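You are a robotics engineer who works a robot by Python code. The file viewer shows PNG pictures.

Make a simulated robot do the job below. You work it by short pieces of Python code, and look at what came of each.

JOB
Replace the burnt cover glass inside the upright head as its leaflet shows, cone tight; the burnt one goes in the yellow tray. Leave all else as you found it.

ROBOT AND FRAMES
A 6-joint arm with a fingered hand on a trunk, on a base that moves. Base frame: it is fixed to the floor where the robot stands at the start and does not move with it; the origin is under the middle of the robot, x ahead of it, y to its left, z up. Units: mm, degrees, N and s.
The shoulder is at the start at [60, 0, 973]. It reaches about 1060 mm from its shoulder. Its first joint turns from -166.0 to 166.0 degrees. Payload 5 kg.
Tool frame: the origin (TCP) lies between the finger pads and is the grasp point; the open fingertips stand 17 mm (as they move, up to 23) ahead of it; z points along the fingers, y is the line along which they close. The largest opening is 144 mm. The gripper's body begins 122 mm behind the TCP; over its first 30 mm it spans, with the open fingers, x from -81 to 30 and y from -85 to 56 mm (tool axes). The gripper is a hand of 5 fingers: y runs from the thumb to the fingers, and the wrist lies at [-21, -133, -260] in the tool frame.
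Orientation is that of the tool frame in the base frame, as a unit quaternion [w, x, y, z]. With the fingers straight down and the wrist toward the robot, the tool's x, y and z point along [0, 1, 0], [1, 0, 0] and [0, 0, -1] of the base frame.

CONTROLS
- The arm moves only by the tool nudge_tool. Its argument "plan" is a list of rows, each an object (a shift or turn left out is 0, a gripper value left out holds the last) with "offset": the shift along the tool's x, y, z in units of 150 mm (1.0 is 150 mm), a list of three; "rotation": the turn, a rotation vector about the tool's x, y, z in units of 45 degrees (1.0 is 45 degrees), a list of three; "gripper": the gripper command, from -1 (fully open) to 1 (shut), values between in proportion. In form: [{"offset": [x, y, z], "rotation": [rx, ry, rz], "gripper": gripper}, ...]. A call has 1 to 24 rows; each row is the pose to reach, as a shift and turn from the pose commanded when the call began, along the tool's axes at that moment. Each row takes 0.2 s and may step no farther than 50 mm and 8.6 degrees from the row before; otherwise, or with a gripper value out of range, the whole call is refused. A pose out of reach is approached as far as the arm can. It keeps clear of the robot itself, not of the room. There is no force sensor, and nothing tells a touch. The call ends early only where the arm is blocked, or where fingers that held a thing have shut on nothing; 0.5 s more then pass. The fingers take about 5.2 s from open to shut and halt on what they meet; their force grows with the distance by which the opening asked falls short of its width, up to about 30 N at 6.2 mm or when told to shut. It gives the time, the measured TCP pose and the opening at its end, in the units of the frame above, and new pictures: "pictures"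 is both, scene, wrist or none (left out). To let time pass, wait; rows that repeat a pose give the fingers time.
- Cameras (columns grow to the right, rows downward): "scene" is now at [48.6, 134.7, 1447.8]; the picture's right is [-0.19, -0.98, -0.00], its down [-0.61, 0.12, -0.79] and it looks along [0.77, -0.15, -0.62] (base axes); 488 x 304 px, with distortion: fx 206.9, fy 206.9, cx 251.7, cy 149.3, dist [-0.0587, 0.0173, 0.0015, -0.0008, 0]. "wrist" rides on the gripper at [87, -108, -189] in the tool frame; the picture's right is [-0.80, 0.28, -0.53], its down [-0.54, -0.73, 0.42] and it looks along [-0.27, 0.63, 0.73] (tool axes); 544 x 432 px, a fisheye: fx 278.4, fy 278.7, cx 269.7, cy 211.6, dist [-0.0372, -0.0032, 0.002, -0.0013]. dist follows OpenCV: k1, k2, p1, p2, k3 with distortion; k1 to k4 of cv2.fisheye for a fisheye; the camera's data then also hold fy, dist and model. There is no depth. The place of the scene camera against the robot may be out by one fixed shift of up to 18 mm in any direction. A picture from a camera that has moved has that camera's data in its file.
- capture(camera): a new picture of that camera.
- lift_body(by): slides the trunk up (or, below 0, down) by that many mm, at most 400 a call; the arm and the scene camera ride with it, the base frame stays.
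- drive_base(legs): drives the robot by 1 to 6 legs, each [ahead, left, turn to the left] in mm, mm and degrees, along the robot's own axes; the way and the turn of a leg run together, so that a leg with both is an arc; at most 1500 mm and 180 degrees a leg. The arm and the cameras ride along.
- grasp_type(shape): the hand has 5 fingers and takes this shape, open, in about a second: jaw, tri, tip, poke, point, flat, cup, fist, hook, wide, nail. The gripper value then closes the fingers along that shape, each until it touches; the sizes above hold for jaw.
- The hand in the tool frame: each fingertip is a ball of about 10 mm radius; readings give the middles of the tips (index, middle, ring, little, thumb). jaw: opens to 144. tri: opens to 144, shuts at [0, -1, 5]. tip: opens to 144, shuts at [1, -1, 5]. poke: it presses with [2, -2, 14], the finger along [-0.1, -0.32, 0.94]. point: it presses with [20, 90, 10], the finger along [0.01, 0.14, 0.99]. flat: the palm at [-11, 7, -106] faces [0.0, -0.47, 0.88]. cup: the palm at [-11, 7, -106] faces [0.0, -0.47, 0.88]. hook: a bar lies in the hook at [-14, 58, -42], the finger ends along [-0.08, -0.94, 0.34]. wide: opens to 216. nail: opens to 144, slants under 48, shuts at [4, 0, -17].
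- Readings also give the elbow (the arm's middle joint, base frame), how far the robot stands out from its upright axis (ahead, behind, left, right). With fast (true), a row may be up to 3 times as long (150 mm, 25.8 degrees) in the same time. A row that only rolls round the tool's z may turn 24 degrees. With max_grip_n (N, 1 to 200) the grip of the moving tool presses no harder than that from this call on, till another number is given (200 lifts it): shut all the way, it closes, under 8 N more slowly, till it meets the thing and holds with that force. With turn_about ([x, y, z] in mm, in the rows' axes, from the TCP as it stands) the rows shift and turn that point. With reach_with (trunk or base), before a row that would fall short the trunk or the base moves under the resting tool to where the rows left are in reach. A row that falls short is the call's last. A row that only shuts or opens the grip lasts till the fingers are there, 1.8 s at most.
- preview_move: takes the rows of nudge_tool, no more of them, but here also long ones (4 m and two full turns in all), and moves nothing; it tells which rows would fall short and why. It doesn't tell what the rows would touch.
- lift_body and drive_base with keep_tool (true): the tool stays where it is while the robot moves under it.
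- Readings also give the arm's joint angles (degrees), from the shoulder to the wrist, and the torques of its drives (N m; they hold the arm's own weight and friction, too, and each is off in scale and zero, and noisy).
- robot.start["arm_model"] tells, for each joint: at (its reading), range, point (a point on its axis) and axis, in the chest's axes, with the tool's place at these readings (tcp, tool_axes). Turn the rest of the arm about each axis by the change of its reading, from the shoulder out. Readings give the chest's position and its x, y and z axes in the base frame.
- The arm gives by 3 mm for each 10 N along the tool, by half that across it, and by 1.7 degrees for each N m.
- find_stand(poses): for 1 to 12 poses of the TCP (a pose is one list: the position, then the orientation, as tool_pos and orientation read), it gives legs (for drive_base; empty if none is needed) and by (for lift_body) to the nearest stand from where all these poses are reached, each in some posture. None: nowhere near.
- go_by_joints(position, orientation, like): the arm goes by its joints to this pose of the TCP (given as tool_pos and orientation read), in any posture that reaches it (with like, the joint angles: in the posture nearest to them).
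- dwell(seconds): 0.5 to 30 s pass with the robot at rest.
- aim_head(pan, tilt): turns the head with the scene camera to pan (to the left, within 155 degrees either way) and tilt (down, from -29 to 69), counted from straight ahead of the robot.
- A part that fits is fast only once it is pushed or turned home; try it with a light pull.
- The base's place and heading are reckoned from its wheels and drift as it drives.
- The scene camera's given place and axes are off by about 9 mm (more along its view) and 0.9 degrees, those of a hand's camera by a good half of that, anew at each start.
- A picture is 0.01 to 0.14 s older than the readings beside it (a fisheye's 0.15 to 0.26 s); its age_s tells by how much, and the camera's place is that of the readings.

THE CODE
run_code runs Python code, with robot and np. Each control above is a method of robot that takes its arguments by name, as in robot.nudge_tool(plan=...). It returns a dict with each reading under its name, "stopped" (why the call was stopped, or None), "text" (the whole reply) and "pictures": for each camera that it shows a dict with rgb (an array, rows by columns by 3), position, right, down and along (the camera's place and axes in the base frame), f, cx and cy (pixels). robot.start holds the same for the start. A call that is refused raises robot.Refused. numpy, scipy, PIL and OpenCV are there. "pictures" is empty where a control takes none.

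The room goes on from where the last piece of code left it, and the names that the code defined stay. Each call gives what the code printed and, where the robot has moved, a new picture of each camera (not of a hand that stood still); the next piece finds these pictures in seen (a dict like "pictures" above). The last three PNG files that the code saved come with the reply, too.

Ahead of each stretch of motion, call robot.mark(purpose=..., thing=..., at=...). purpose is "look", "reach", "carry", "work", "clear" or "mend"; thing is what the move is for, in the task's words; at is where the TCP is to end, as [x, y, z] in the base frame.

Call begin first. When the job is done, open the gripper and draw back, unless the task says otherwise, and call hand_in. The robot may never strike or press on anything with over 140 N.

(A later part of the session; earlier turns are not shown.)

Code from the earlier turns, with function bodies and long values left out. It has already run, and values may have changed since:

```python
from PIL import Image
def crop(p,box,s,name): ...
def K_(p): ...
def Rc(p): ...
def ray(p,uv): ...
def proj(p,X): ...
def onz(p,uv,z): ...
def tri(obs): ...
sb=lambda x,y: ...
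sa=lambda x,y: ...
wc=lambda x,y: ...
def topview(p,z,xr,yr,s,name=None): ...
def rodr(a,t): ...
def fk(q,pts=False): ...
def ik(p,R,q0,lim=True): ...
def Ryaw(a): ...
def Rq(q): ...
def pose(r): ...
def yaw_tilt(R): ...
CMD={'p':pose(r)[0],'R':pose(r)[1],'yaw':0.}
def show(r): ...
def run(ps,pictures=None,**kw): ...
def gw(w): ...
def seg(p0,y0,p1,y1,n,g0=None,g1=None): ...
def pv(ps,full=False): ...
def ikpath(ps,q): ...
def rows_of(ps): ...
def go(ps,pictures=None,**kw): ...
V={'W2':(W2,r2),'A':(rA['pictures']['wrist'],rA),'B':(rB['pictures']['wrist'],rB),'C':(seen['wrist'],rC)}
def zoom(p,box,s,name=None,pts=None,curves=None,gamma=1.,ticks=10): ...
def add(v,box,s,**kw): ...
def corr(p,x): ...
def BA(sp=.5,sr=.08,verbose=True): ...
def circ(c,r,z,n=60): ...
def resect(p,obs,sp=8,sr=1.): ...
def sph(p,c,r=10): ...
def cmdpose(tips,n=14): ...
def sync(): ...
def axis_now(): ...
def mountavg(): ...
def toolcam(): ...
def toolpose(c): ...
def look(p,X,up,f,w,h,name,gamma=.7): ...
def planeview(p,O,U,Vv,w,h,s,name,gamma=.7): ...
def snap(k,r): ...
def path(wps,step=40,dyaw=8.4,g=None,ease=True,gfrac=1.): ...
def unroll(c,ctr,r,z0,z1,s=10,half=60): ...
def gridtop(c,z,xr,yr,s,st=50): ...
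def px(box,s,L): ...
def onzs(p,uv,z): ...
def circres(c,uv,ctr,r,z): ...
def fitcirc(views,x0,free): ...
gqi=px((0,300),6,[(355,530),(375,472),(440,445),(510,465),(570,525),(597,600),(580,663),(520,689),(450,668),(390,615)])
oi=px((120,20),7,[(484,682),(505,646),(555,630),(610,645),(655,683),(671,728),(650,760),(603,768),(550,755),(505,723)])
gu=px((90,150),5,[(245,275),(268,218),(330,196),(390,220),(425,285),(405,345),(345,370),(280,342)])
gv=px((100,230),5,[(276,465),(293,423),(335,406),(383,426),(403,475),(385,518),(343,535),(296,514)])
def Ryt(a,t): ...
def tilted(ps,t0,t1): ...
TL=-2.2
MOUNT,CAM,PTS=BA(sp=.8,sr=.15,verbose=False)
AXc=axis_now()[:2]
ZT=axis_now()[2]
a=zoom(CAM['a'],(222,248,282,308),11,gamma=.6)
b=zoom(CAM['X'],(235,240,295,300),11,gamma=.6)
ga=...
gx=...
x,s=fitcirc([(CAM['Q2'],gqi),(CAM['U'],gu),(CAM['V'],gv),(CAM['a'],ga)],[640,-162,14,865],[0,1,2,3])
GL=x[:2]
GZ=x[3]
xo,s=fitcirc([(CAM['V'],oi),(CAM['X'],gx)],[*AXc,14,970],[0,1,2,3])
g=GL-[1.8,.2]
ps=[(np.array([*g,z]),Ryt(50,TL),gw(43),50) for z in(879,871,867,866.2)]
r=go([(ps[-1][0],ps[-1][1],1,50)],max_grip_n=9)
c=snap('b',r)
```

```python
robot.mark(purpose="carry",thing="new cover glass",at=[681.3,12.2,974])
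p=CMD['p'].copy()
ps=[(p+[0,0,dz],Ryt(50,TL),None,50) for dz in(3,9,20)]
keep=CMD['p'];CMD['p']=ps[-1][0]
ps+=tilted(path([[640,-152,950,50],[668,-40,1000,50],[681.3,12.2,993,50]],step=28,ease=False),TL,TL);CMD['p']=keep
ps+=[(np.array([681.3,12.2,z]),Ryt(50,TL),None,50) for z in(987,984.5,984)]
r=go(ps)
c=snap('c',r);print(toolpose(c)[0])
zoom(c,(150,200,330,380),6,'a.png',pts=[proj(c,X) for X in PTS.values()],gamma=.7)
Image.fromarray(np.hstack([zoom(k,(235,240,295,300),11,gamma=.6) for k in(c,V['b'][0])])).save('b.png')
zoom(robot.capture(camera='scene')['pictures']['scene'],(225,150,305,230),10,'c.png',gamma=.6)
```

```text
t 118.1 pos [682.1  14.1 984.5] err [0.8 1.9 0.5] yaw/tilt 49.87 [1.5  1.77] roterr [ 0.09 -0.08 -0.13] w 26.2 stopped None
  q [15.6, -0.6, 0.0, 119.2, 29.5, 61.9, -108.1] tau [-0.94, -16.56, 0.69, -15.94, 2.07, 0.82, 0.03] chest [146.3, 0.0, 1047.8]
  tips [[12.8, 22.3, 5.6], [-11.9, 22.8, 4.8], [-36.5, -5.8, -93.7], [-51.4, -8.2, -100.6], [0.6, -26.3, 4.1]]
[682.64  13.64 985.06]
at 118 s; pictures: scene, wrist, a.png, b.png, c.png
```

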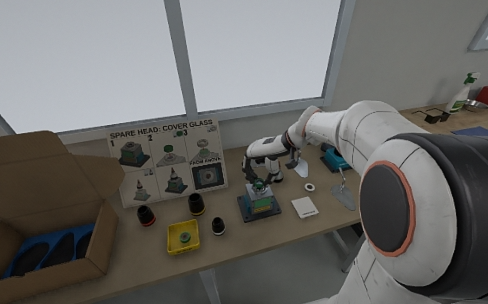

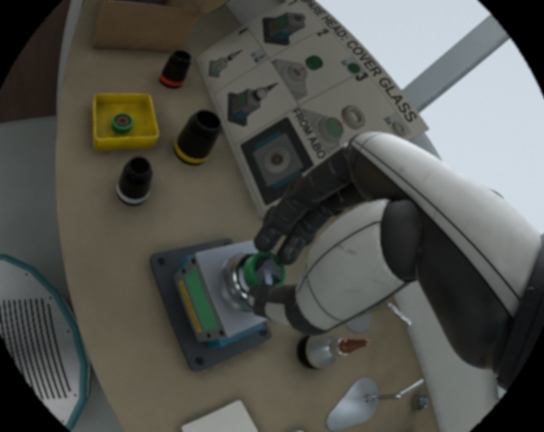

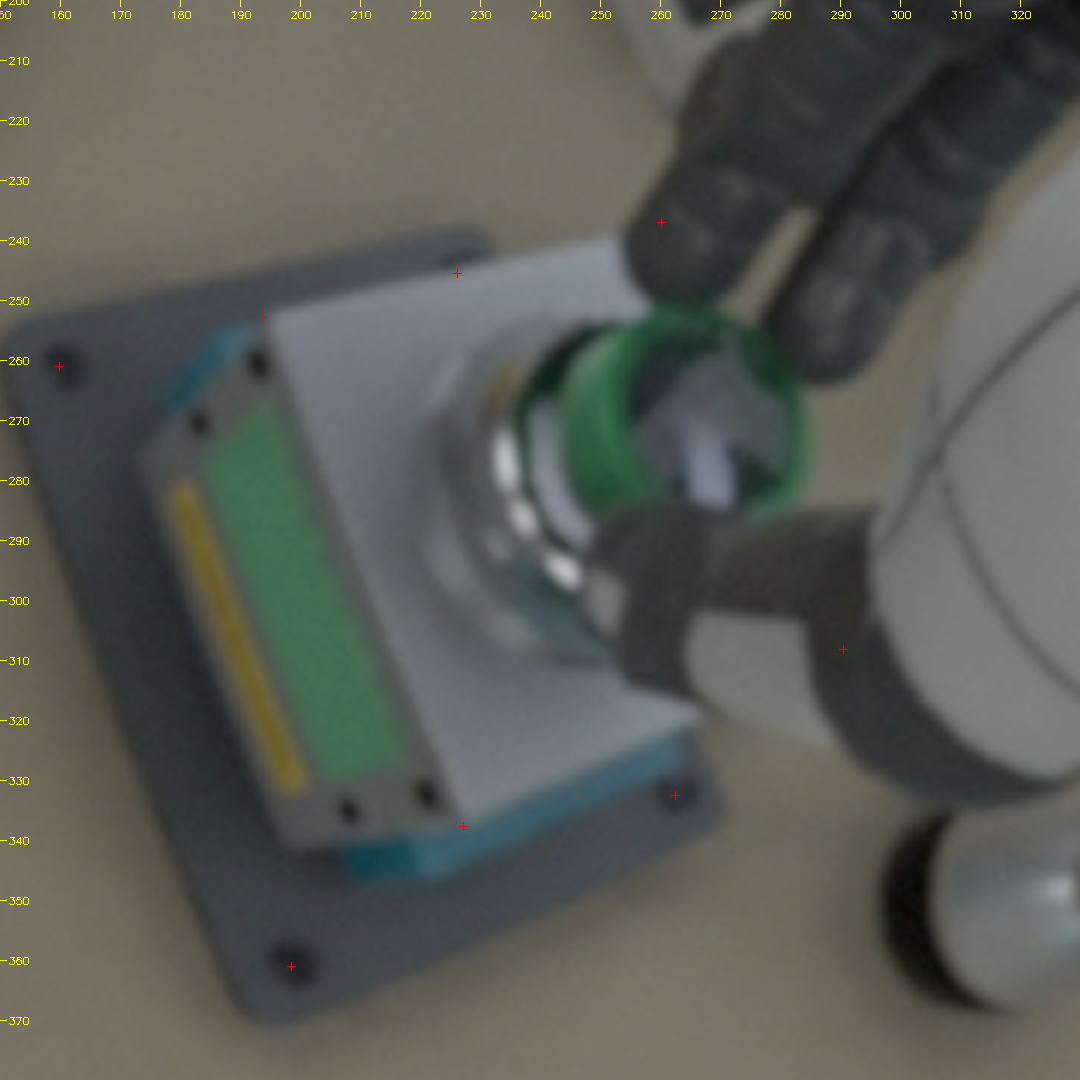

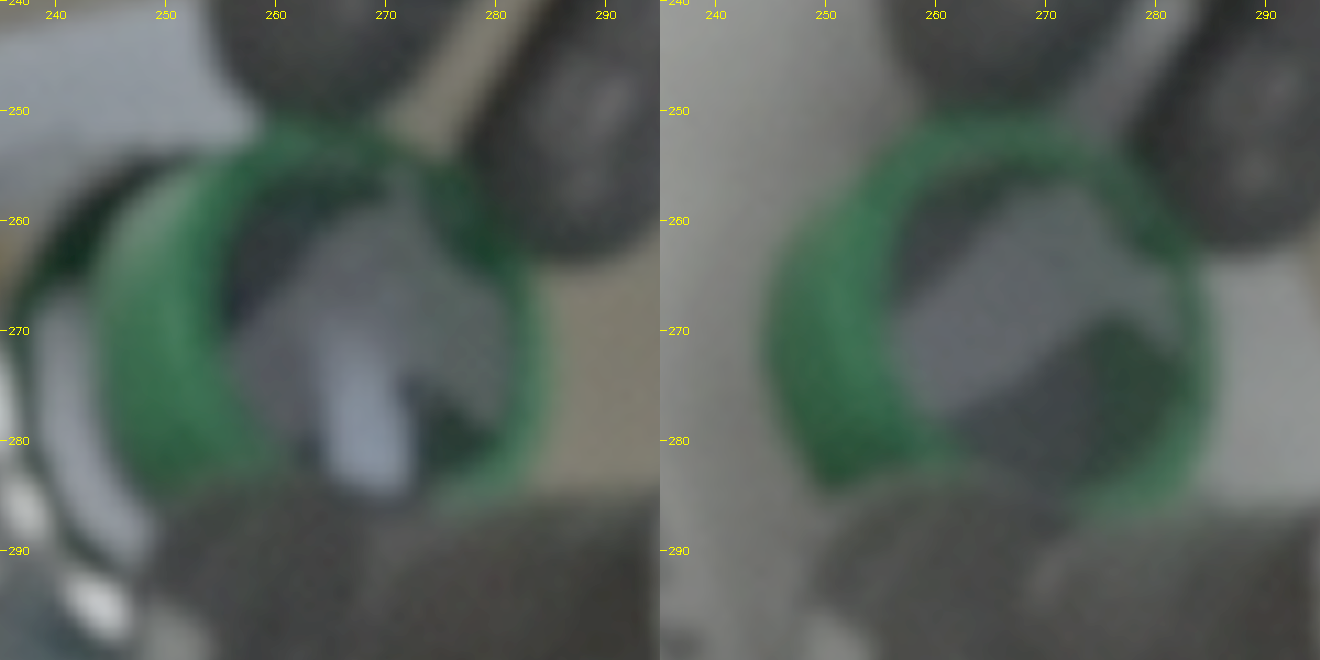

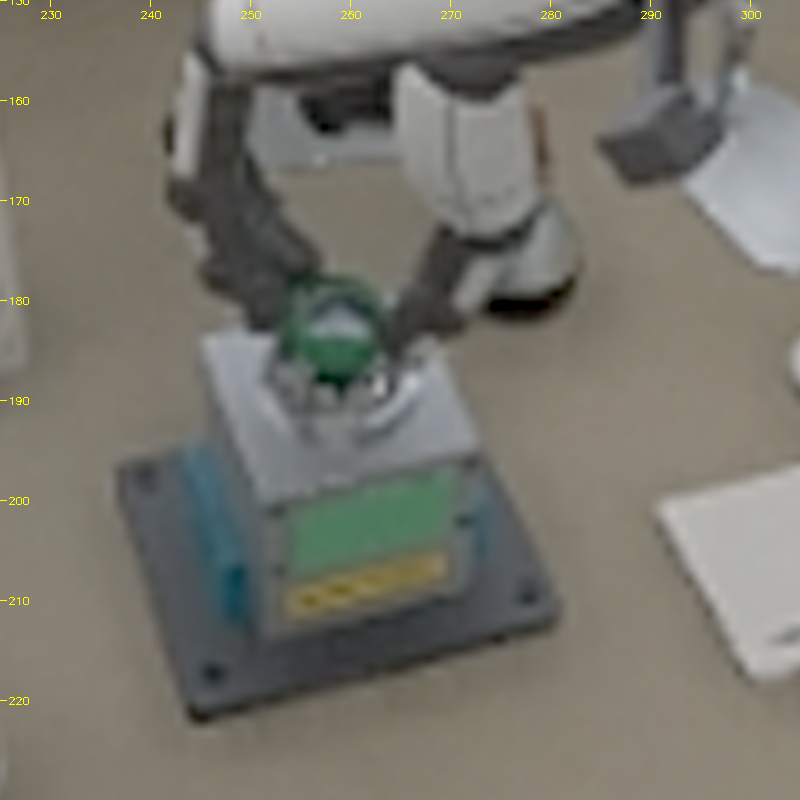

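```python
add('c',(150,200),6,hFL=(63,367),hFR=(293,964),hBR=(676,792),tFL=(266,314),tFR=(466,821))
add('W',(150,200),6,hFL=(83,345),hFR=(322,962),hBR=(714,787),tFL=(297,281),tFR=(506,811))
MOUNT,CAM,PTS=BA(sp=.8,sr=.15,verbose=False);print(MOUNT,axis_now())
AXc=axis_now()[:2];ZT=axis_now()[2]
for k in 'WXc':print(k,toolpose(CAM[k])[0],yaw_tilt(toolpose(CAM[k])[1]))
gc=px((235,240),11,[(217,300),(232,225),(280,177),(345,163),(425,197),(487,265),(514,355),(497,440),(450,485),(285,445),(243,385)])
tp=toolpose(CAM['c'])[0]
print('new',fitcirc([(CAM['c'],gc)],[*AXc,14,tp[2]-4.2],[0,1,2]))
gw_=px((150,200),6,[(640,410),(655,360),(712,335),(770,360),(803,435),(785,495),(738,516),(670,482)])
print('old W',fitcirc([(CAM['W'],gw_)],[*AXc,14,969.8],[0,1,2]))
print('bottom edge',fitcirc([(CAM['c'],px((235,240),11,[(150,180),(103,245),(92,320),(108,410),(150,485)]))],[*AXc,17.8,tp[2]-4.2-12.5],[0,1]))
zoom(CAM['c'],(215,240,295,320),12,'a.png',gamma=.6,curves=[proj(CAM['c'],circ(AXc,r_,ZT+h)) for r_,h in((19.3,21.5),(23.3,21.5),(28,10.5))])
```

```text
[ 0.68  1.6  -1.6   0.07 -0.41  0.19] [681.49  12.08 939.66]
W [680.95  12.98 972.94] (np.float64(49.86), array([1.2 , 1.78]))
X [681.44  13.32 973.29] (np.float64(49.91), array([1.17, 1.84]))
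c [681.9   13.42 985.23] (np.float64(49.83), array([1.53, 1.65]))
new (array([682.23,  12.7 ,  13.59, 981.03]), 0.2)
old W (array([682.29,  11.01,  13.66, 969.8 ]), 0.15)
bottom edge (array([682.63,  14.22,  17.8 , 968.53]), 0.12)
at 118 s; pictures: a.png
```

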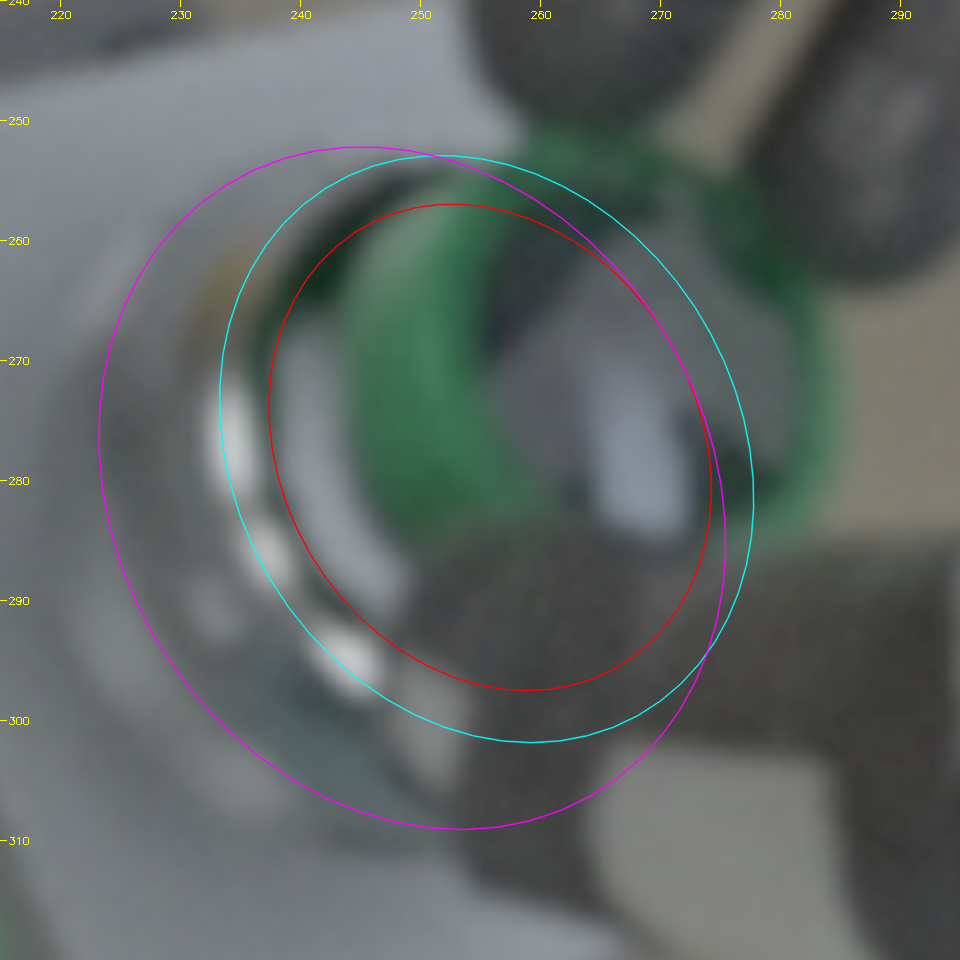

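```python
robot.mark(purpose="carry",thing="new cover glass",at=[681,11.1,973.5])
r=go([(np.array([681.0,11.1,z]),Ryt(50,TL),None,50) for z in(981,978,975.5,973.5,972.3,972.0)])
c=snap('d',r);print(toolpose(c)[0])
zoom(c,(150,200,330,380),6,'a.png',pts=[proj(c,X) for X in PTS.values()],gamma=.7)
Image.fromarray(np.hstack([zoom(k,(215,235,295,315),8,gamma=.6) for k in(c,V['X'][0])])).save('b.png')
zoom(robot.capture(camera='scene')['pictures']['scene'],(225,150,305,230),10,'c.png',gamma=.6)
```

```text
t 119.4 pos [681.3  12.  974.7] err [0.3 0.9 2.7] yaw/tilt 49.76 [1.76 1.8 ] roterr [ 0.12 -0.33 -0.24] w 27.1 stopped None
  q [15.9, 0.0, 0.0, 120.2, 31.1, 60.6, -109.7] tau [0.23, -13.09, 0.67, -11.92, 0.87, 0.14, -0.12] chest [146.0, 0.0, 1047.9]
  tips [[12.8, 22.3, 5.6], [-12.0, 21.9, 4.5], [-36.5, -5.8, -93.7], [-51.4, -8.2, -100.6], [1.2, -25.6, 4.5]]
[681.54  13.04 975.75]
at 119 s; pictures: scene, wrist, a.png, b.png, c.png
```

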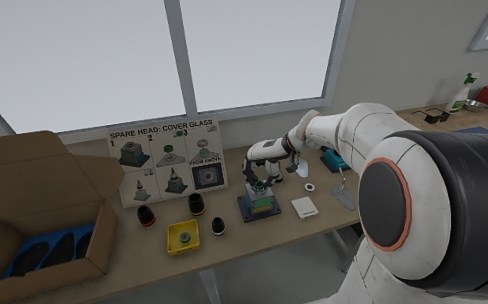

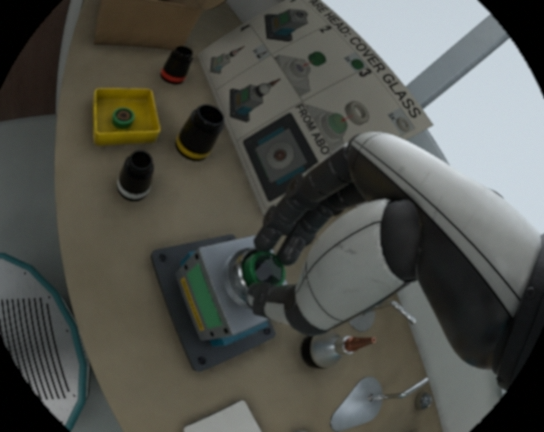

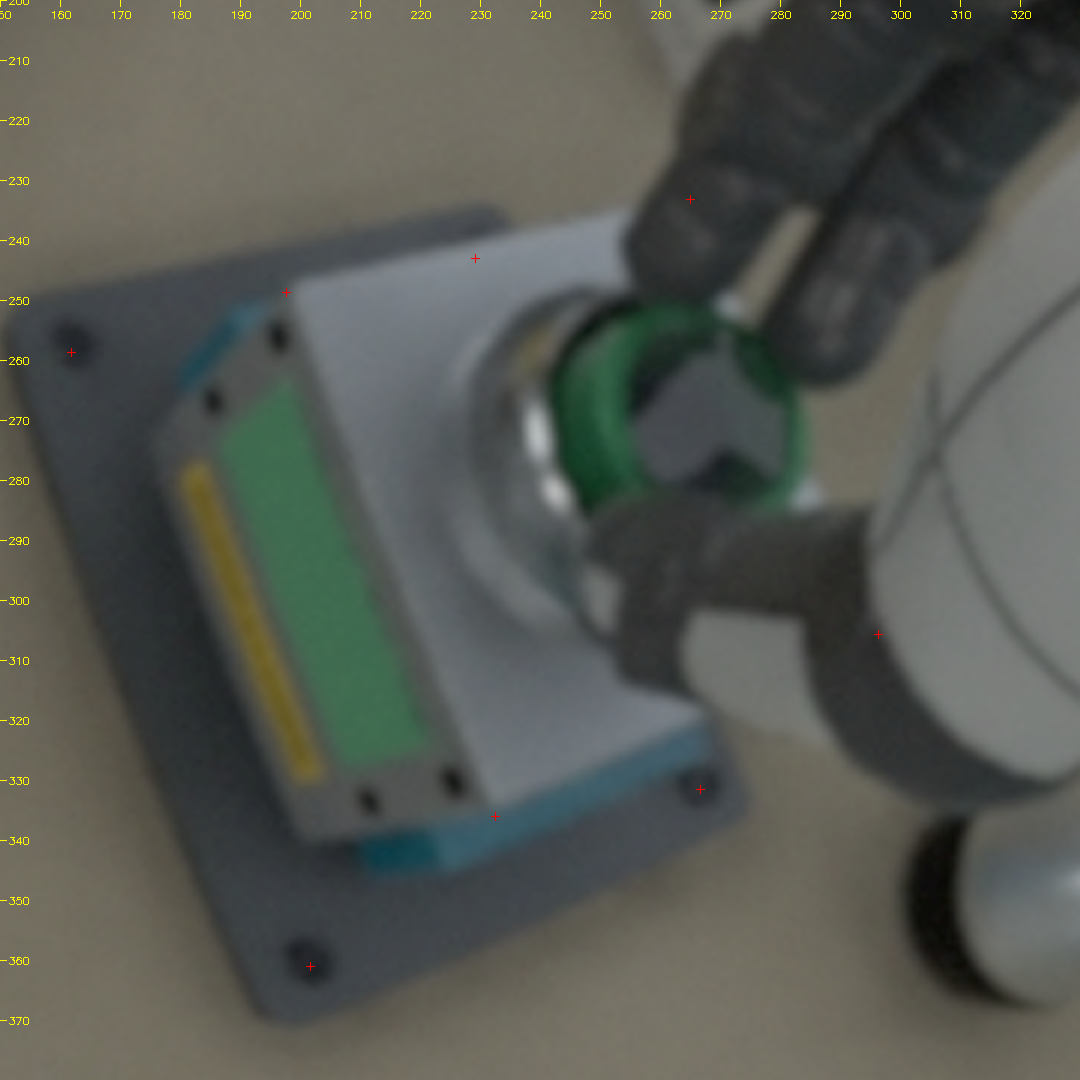

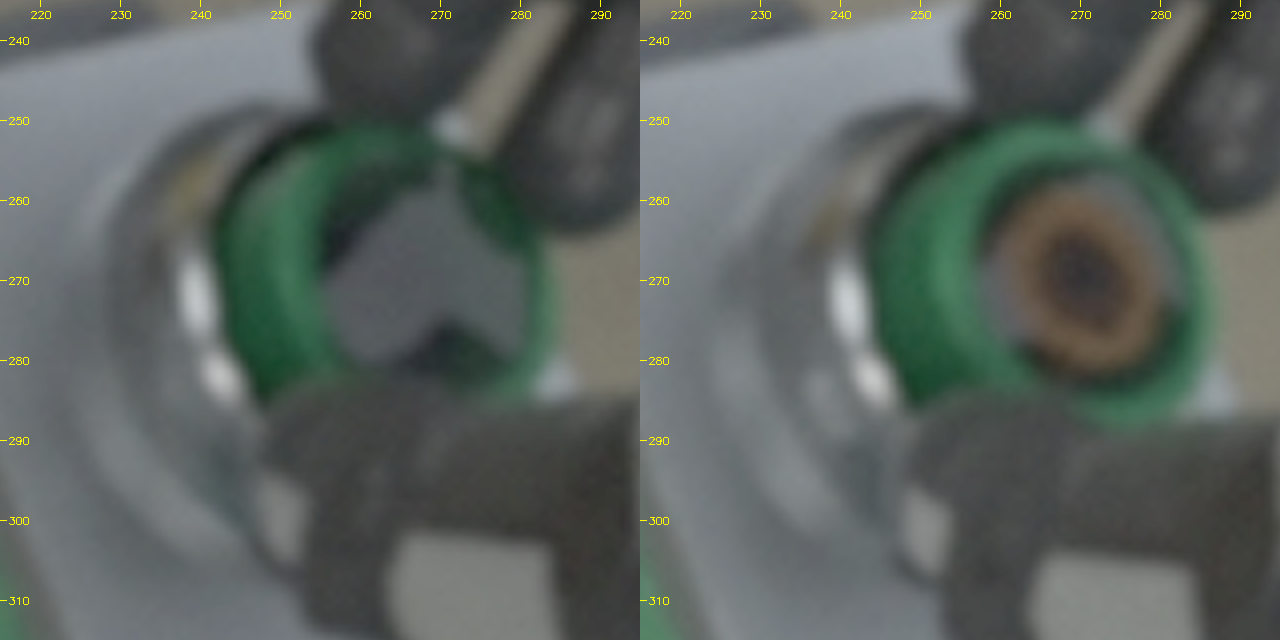

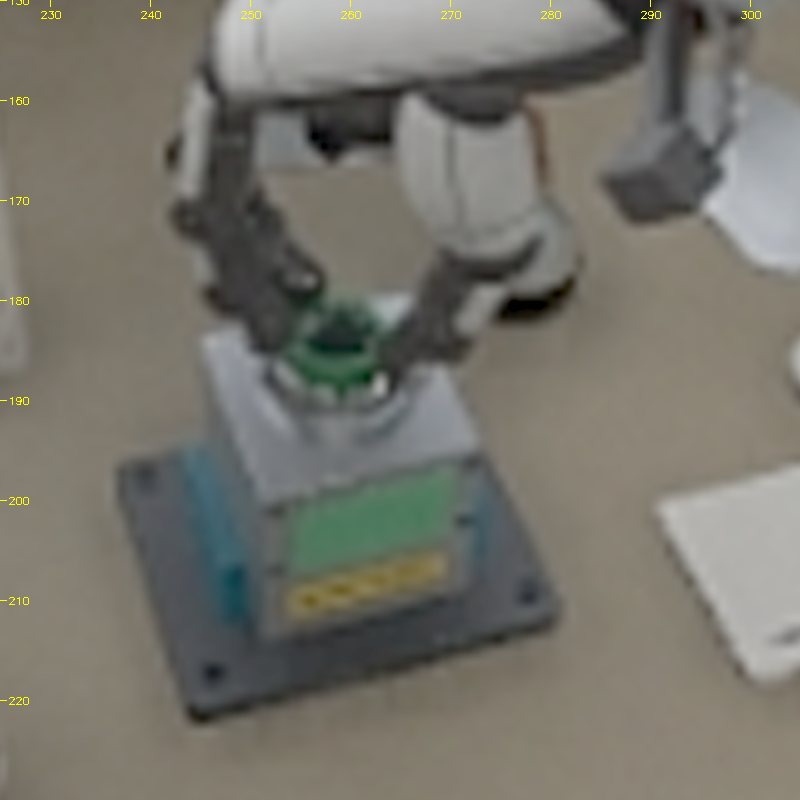

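```python
robot.mark(purpose="clear",thing="new cover glass",at=[681,11.1,1000])
p=np.array([681,11.1,973.6])
r=go([(p,Ryt(50,TL),None,50),(p,Ryt(50,TL),gw(54),50)])
c=snap('e',r)
zoom(c,(215,235,295,315),10,'b.png',gamma=.6)
robot.mark(purpose="reach",thing="white ring",at=[723.6,-222.4,858.5])
r=go(tilted(path([[681,11.1,996,50],[692,-35,1005,50],[712,-140,965,50]],step=28),TL,0))
c=snap('f',r)
Image.fromarray(np.hstack([zoom(k,(160,95,240,175),8,gamma=.7) for k in(c,V['V'][0])])).save('a.png')
```

```text
t 121.3 pos [680.5  13.  973.5] err [-0.5  1.9 -0.1] yaw/tilt 49.87 [1.46 1.66] roterr [-0.02 -0.04 -0.13] w 52.5 stopped None
  q [15.7, 0.1, 0.0, 120.2, 30.8, 60.6, -109.4] tau [-0.5, -17.09, 0.55, -15.29, 2.08, 0.87, -0.02] chest [146.3, 0.0, 1047.8]
  tips [[12.4, 37.2, 5.8], [-12.0, 37.5, 6.0], [-35.4, -12.4, -80.5], [-52.4, -12.5, -88.6], [0.3, -38.2, 5.1]]
t 123.6 pos [ 711.7 -140.4  964.2] err [-0.3 -0.4 -0.8] yaw/tilt 50.01 [0.15 0.07] roterr [ 0.07 -0.15  0.01] w 52.5 stopped None
  q [30.6, 14.1, 0.0, 103.9, 21.7, 73.4, -121.3] tau [-1.08, -22.85, 0.68, -14.92, 2.28, 1.17, 0.01] chest [146.5, -0.5, 1047.8]
  tips [[12.4, 37.2, 5.8], [-12.0, 37.5, 6.0], [-34.8, -10.2, -79.5], [-52.4, -12.5, -88.6], [0.3, -38.2, 5.1]]
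at 124 s; pictures: scene, wrist, b.png, a.png
```

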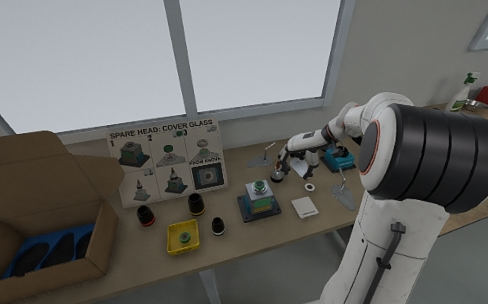

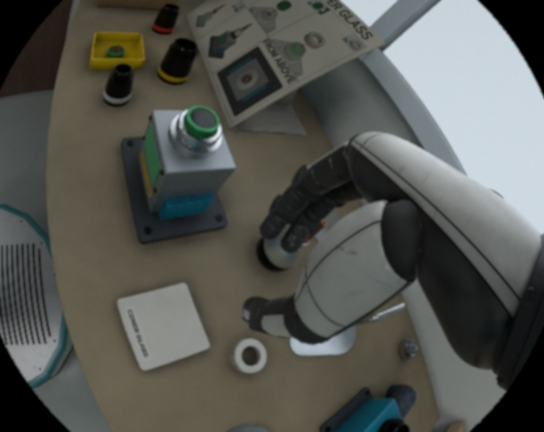

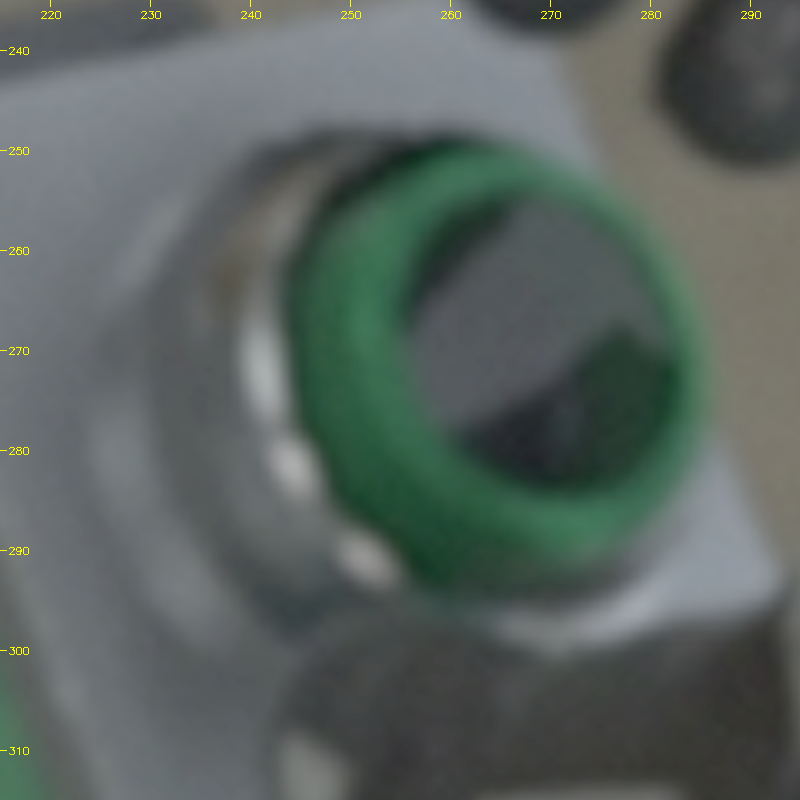

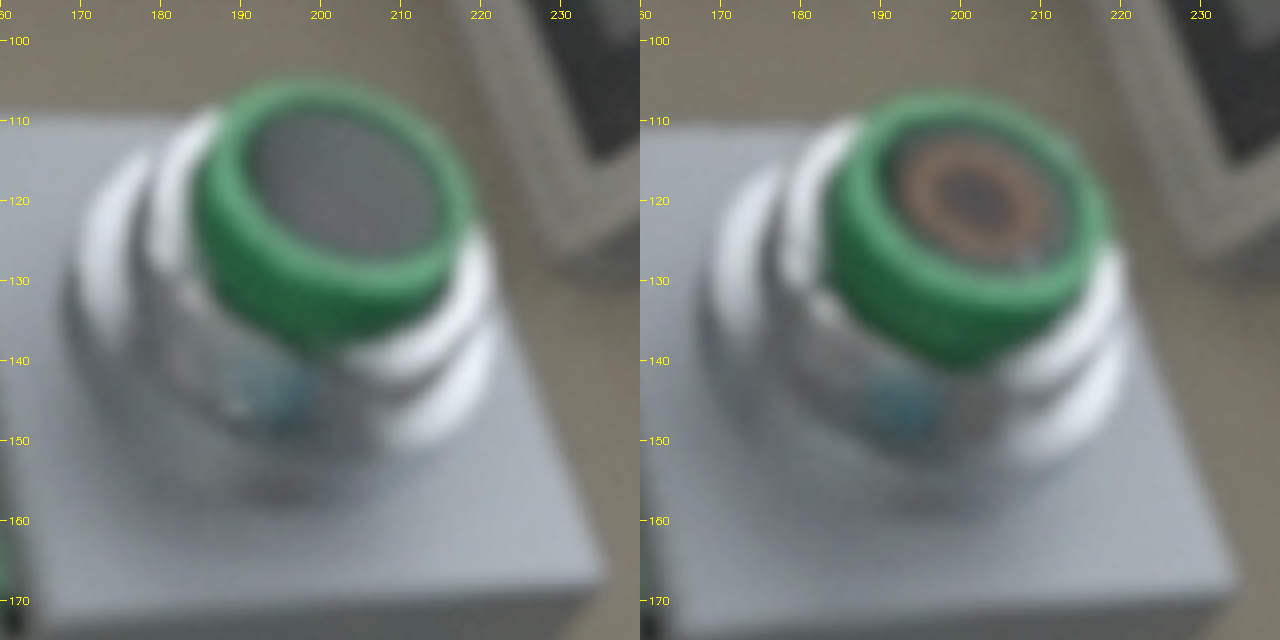

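```python
RG_=np.array([723.6,-222.4])
robot.mark(purpose="reach",thing="white ring",at=[*RG_,858.5])
ps=path([[722,-212,915,50],[*RG_,880,50]],step=30,ease=False)
ps+=[(np.array([*RG_,z]),Ryaw(50),None,50) for z in(868,861,858.5)]
ps+=[(np.array([*RG_,858.5]),Ryaw(50),1,50)]
r=go(ps,max_grip_n=10)
c=snap('g',r);print(toolpose(c)[0])
Image.fromarray(np.hstack([zoom(k,(225,225,305,315),8,gamma=.6) for k in(c,V['S'][0])])).save('a.png')
```

```text
t 126.9 pos [ 724.  -223.2  858.6] err [ 0.4 -0.8  0.1] yaw/tilt 50.01 [0.04 0.11] roterr [ 0.11 -0.04  0.01] w 33.8 stopped None
  q [37.3, 30.0, 0.0, 97.1, 24.9, 70.1, -132.0] tau [-0.49, -26.67, 0.67, -13.44, 1.77, 1.47, -0.03] chest [145.7, -0.9, 1046.7]
  tips [[11.6, 27.1, 6.2], [-12.2, 27.3, 6.2], [-35.0, -10.2, -86.2], [-51.4, -10.2, -94.0], [0.7, -29.2, 4.5]]
[ 722.81 -222.18  858.94]
at 127 s; pictures: scene, wrist, a.png
```

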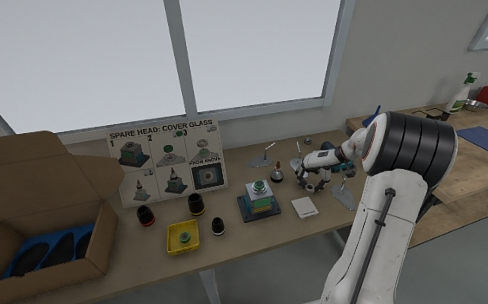

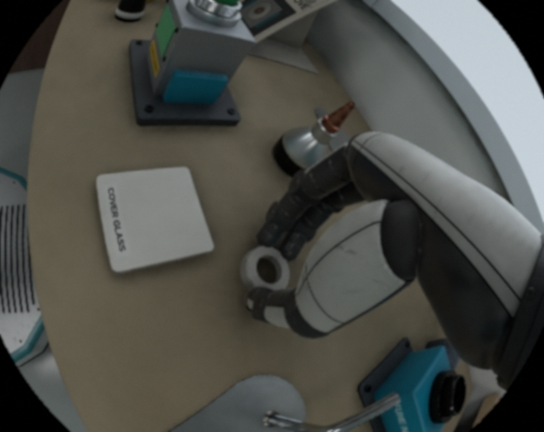

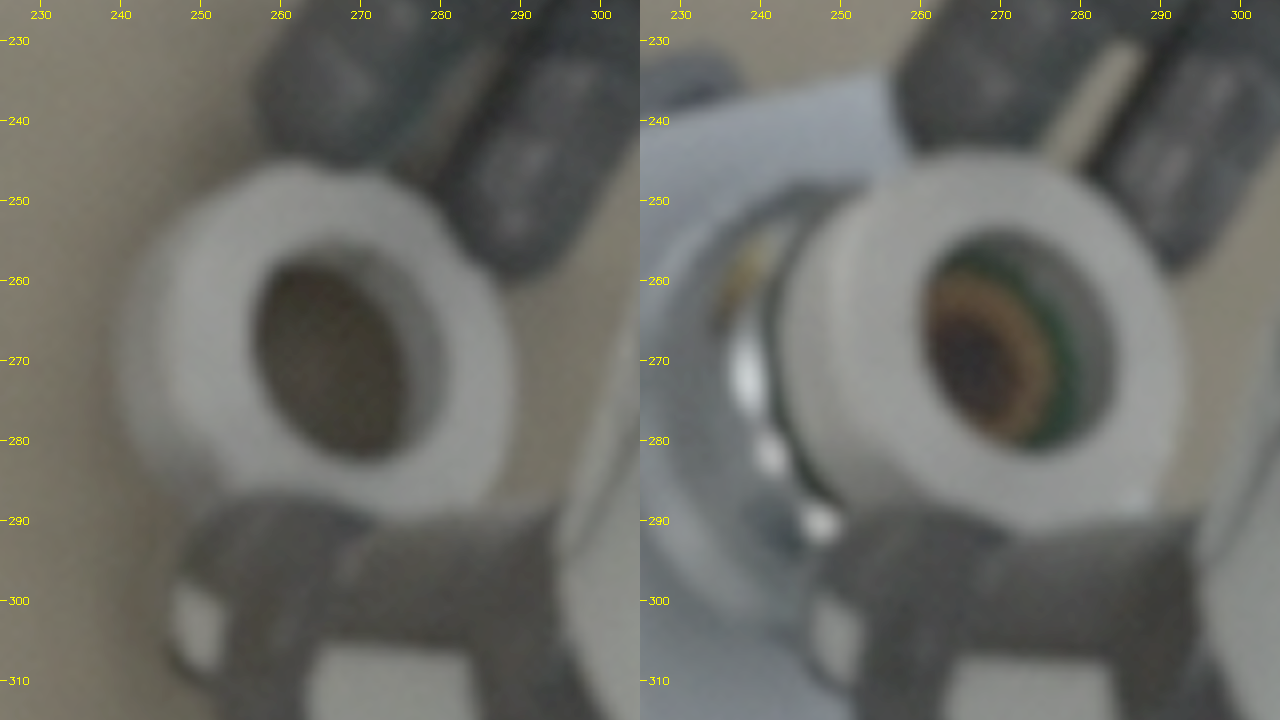

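```python
robot.mark(purpose="carry",thing="white ring (onto the new glass)",at=[681.8,12,982])
p=CMD['p'].copy()
r=go([(p+[0,0,dz],Ryaw(50),None,50) for dz in(2,6,13,20,24)])
c=snap('h',r);print(toolpose(c)[0])
Image.fromarray(np.hstack([zoom(k,(225,225,305,315),8,gamma=.6) for k in(c,V['g'][0])])).save('a.png')
zoom(robot.capture(camera='scene')['pictures']['scene'],(265,140,345,220),10,'b.png',gamma=.6)
```

```text
t 128.3 pos [ 722.9 -222.4  884.2] err [-0.7  0.   1.7] yaw/tilt 50.01 [0.04 0.11] roterr [ 0.11 -0.04  0.01] w 33.2 stopped None
  q [37.3, 28.0, 0.0, 96.3, 23.0, 72.6, -130.7] tau [-0.4, -26.33, 0.57, -14.01, 1.96, 1.61, -0.01] chest [145.7, -0.9, 1046.7]
  tips [[11.6, 27.1, 6.2], [-13.4, 27.8, 6.3], [-36.2, -7.4, -93.1], [-51.8, -8.5, -99.5], [0.7, -29.2, 4.5]]
[ 723.64 -223.81  883.89]
at 128 s; pictures: scene, wrist, a.png, b.png
```

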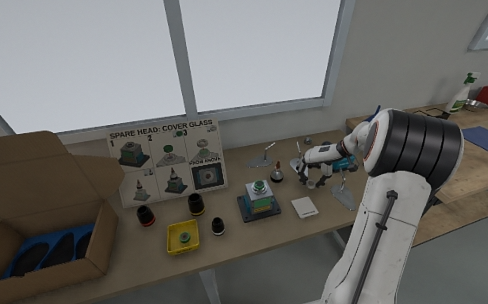

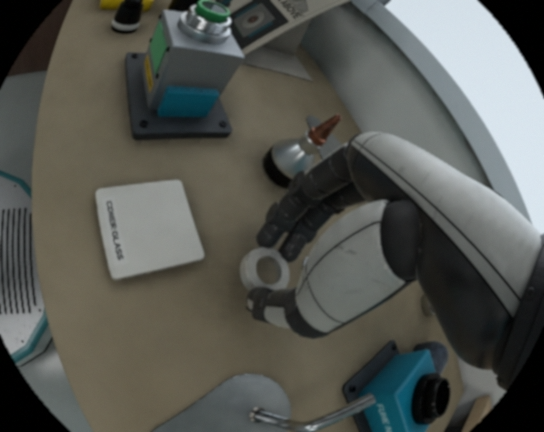

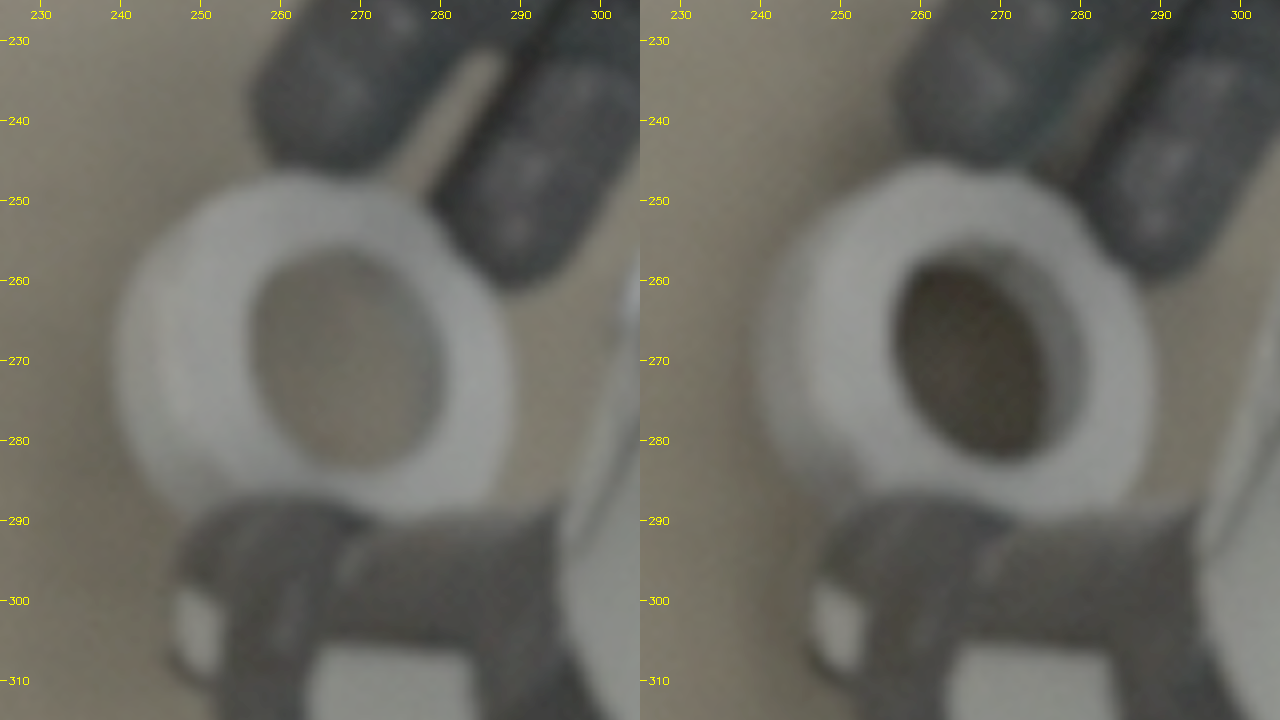

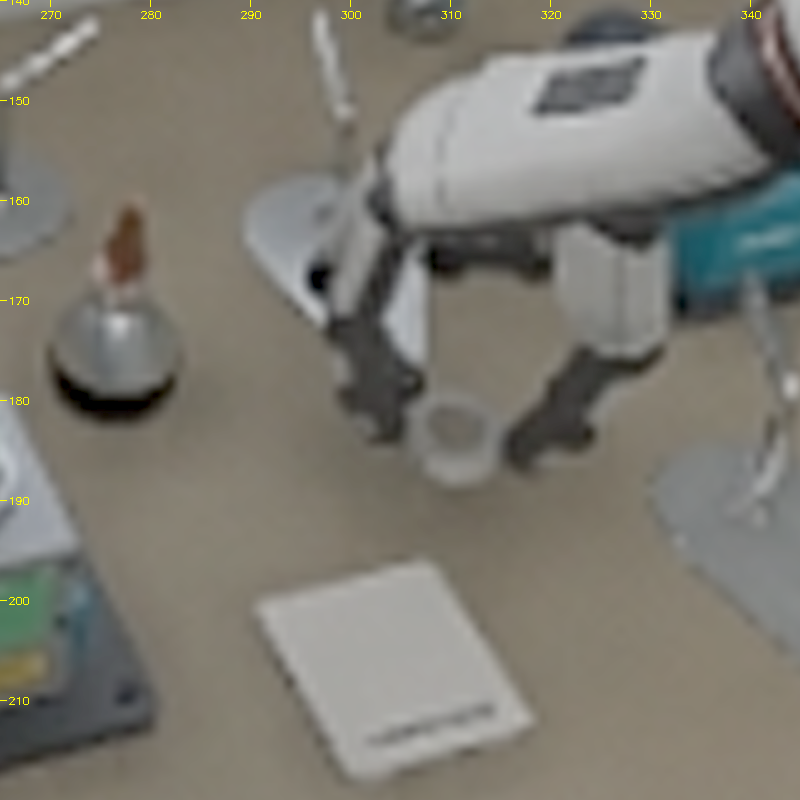

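```python
robot.mark(purpose="carry",thing="white ring (onto the new glass)",at=[681.8,12,982])
ps=path([[720,-205,950,50],[692,-45,1010,50],[681.7,11.6,1003,50]],step=28,ease=False)
ps+=[(np.array([681.7,11.6,z]),Ryaw(50),None,50) for z in(996,993,992.5)]
r=go(ps)
c=snap('i',r);print(toolpose(c)[0])
zoom(c,(150,200,330,380),6,'a.png',pts=[proj(c,X) for X in PTS.values()],gamma=.7)
Image.fromarray(np.hstack([zoom(k,(225,225,305,315),8,gamma=.6) for k in(c,V['h'][0])])).save('b.png')
zoom(robot.capture(camera='scene')['pictures']['scene'],(225,150,305,230),10,'c.png',gamma=.6)
```

```text
t 131.2 pos [682.   11.3 992.6] err [ 0.3 -0.3  0.1] yaw/tilt 50.01 [0.04 0.11] roterr [ 0.11 -0.04  0.01] w 14.1 stopped stopped in row 14: the held thing left the tool; the commanded pose is now the measured one
  q [14.6, -0.7, 0.0, 117.4, 25.3, 63.0, -104.5] tau [-0.06, -17.24, 0.62, -15.4, 2.07, 0.64, -0.06] chest [145.6, 0.2, 1049.0]
  tips [[12.5, 18.4, 6.0], [-12.6, 18.1, 5.3], [-35.7, -9.8, -79.1], [-51.4, -11.9, -88.0], [0.2, -19.5, 3.7]]
t: 131.2
tool_pos: [682.0, 11.3, 992.6]
orientation: [0.0, 0.342, 0.94, 0.001]
width: 14.1
shape: tri
fingertips: [[12.5, 18.4, 6.0], [-12.6, 18.1, 5.3], [-35.7, -9.8, -79.1], [-51.4, -11.9, -88.0], [0.2, -19.5, 3.7]]
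joint angles: [14.6, -0.7, 0.0, 117.4, 25.3, 63.0, -104.5]
joint torques: [-0.06, -17.24, 0.62, -15.4, 2.07, 0.64, -0.06]
elbow: [239.7, -12.3, 1399.8]
joints allow a turn about the tool's z of: [40.0, -70.0]
trunk travel left (down, up): [-457.0, 133.0]
robot x, y, heading: [142.3, -0.4, 0.3]
stands out: [624.0, 319.0, 319.0, 319.0]
chest position: [145.6, 0.2, 1049.0]
chest axes: [[1.0, 0.0028, -0.0007], [-0.0028, 1.0, -0.0003], [0.0007, 0.0003, 1.0]]
head pan, tilt: [-10.9, 38.1]
stopped in row 14: the held thing left the tool; the commanded pose is now the measured one
[681.44  12.38 992.9 ]
at 132 s; pictures: scene, wrist, a.png, b.png, c.png
```

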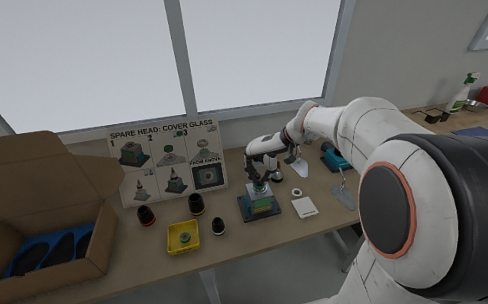

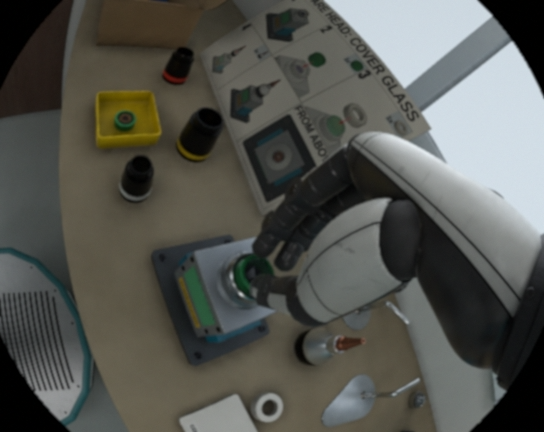

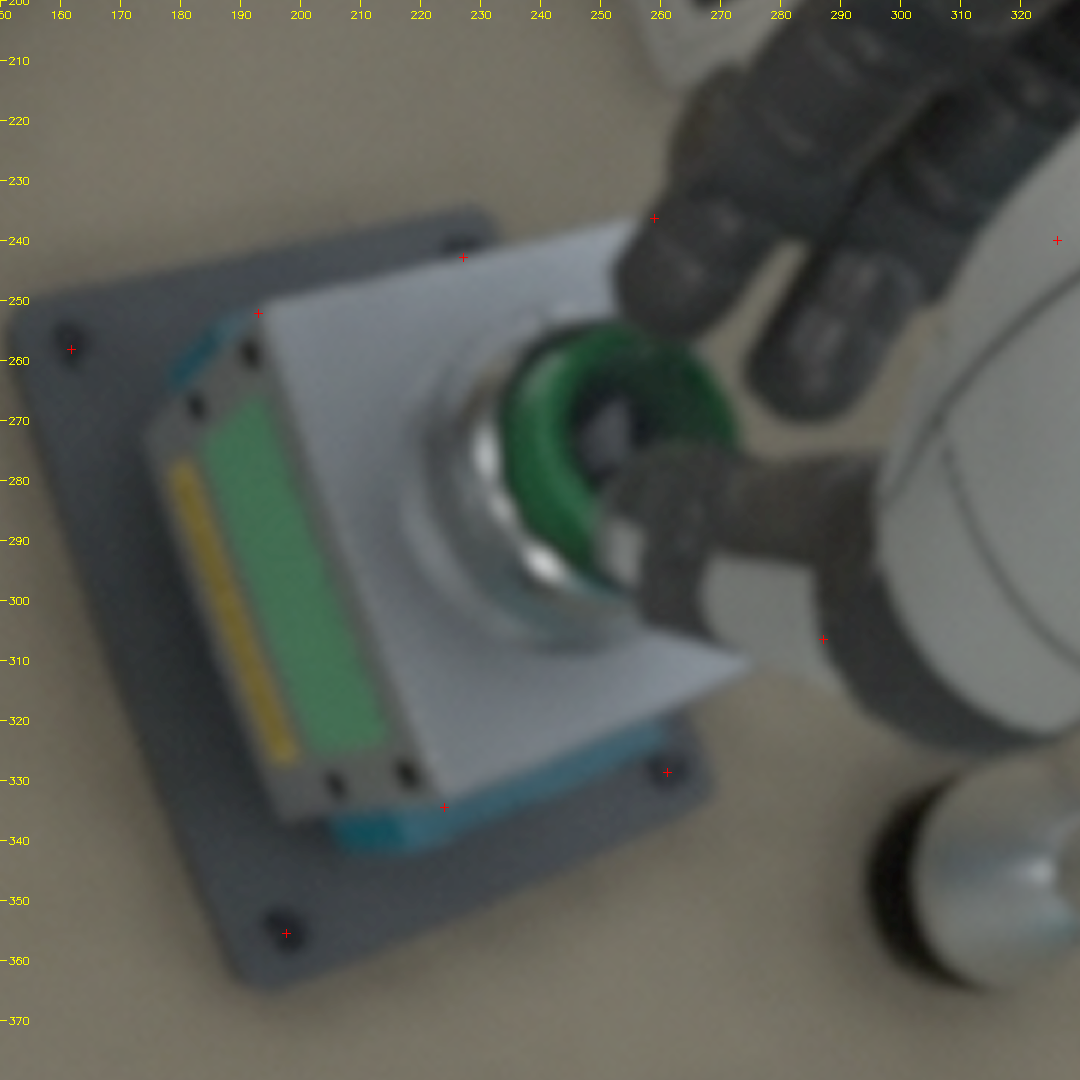

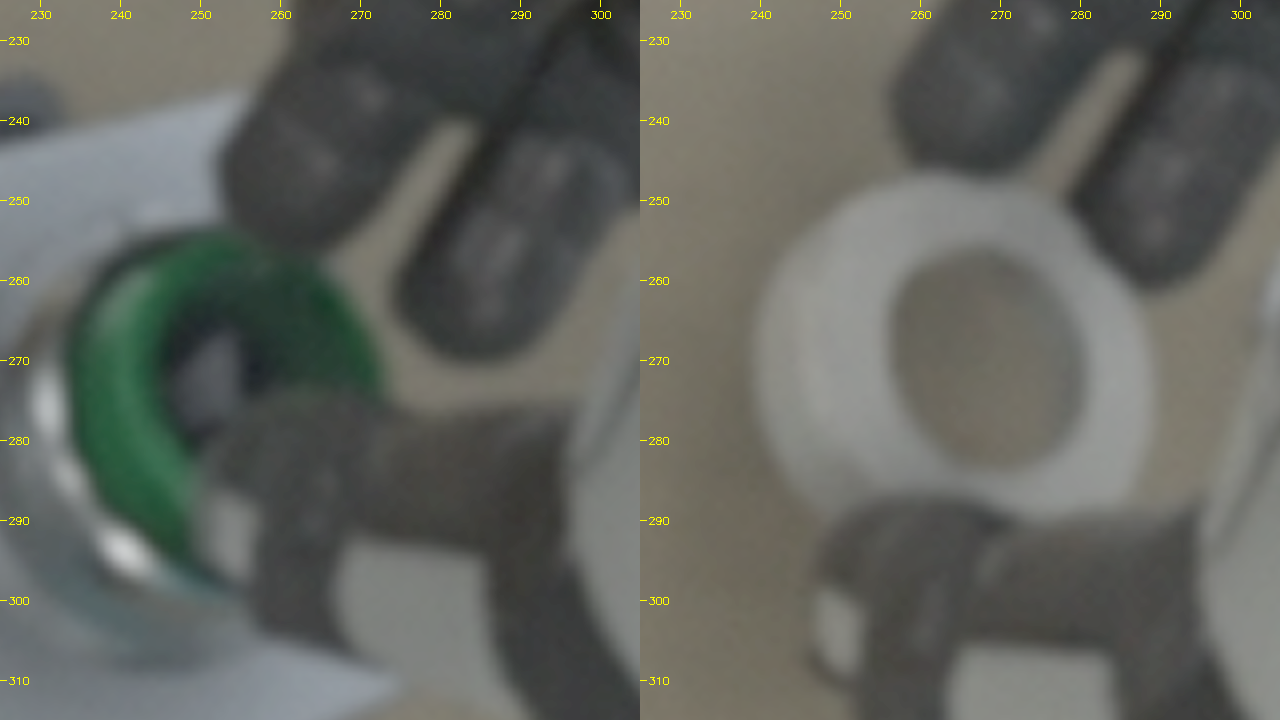

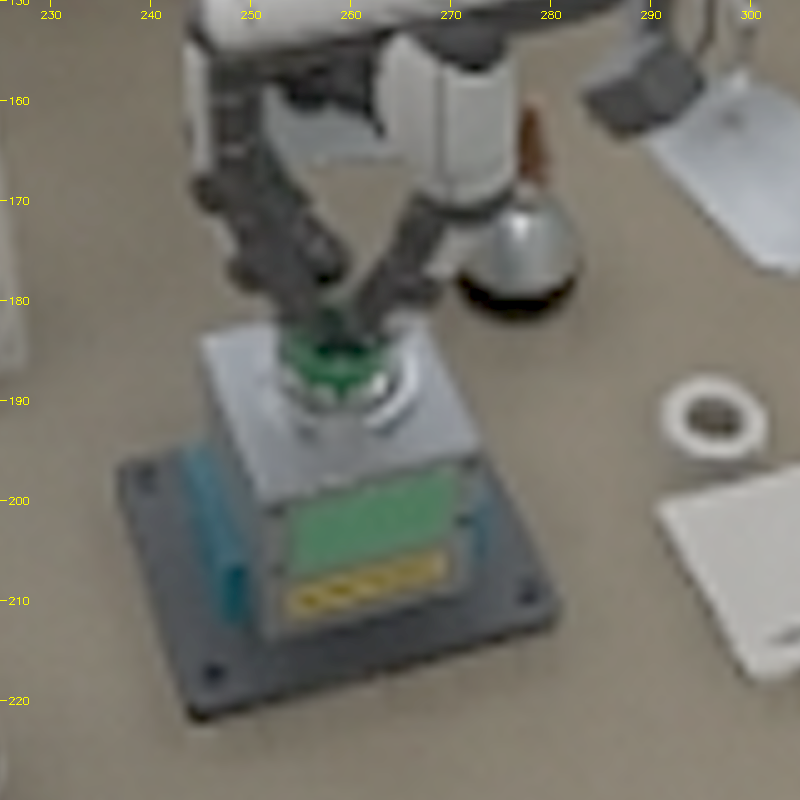

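```python
add('i',(150,200),6,hFL=(69,343),hFR=(285,929),hBR=(667,769),tFL=(261,305),tFR=(446,801))
MOUNT,CAM,PTS=BA(sp=.8,sr=.15,verbose=False);print(MOUNT,axis_now())
sync()
Image.fromarray(np.hstack([zoom(CAM['i'],(238,377,298,432),11,gamma=.7),zoom(CAM['V'],(219,327,279,382),11,gamma=.7)])).save('a.png')
```

```text
[ 0.57  1.69 -1.56  0.07 -0.4   0.2 ] [681.52  12.13 939.51]
sync d [-1.72 -1.52 -0.73] [-0.   -0.07  0.04] 0.18
at 132 s; pictures: scene, wrist, a.png
```

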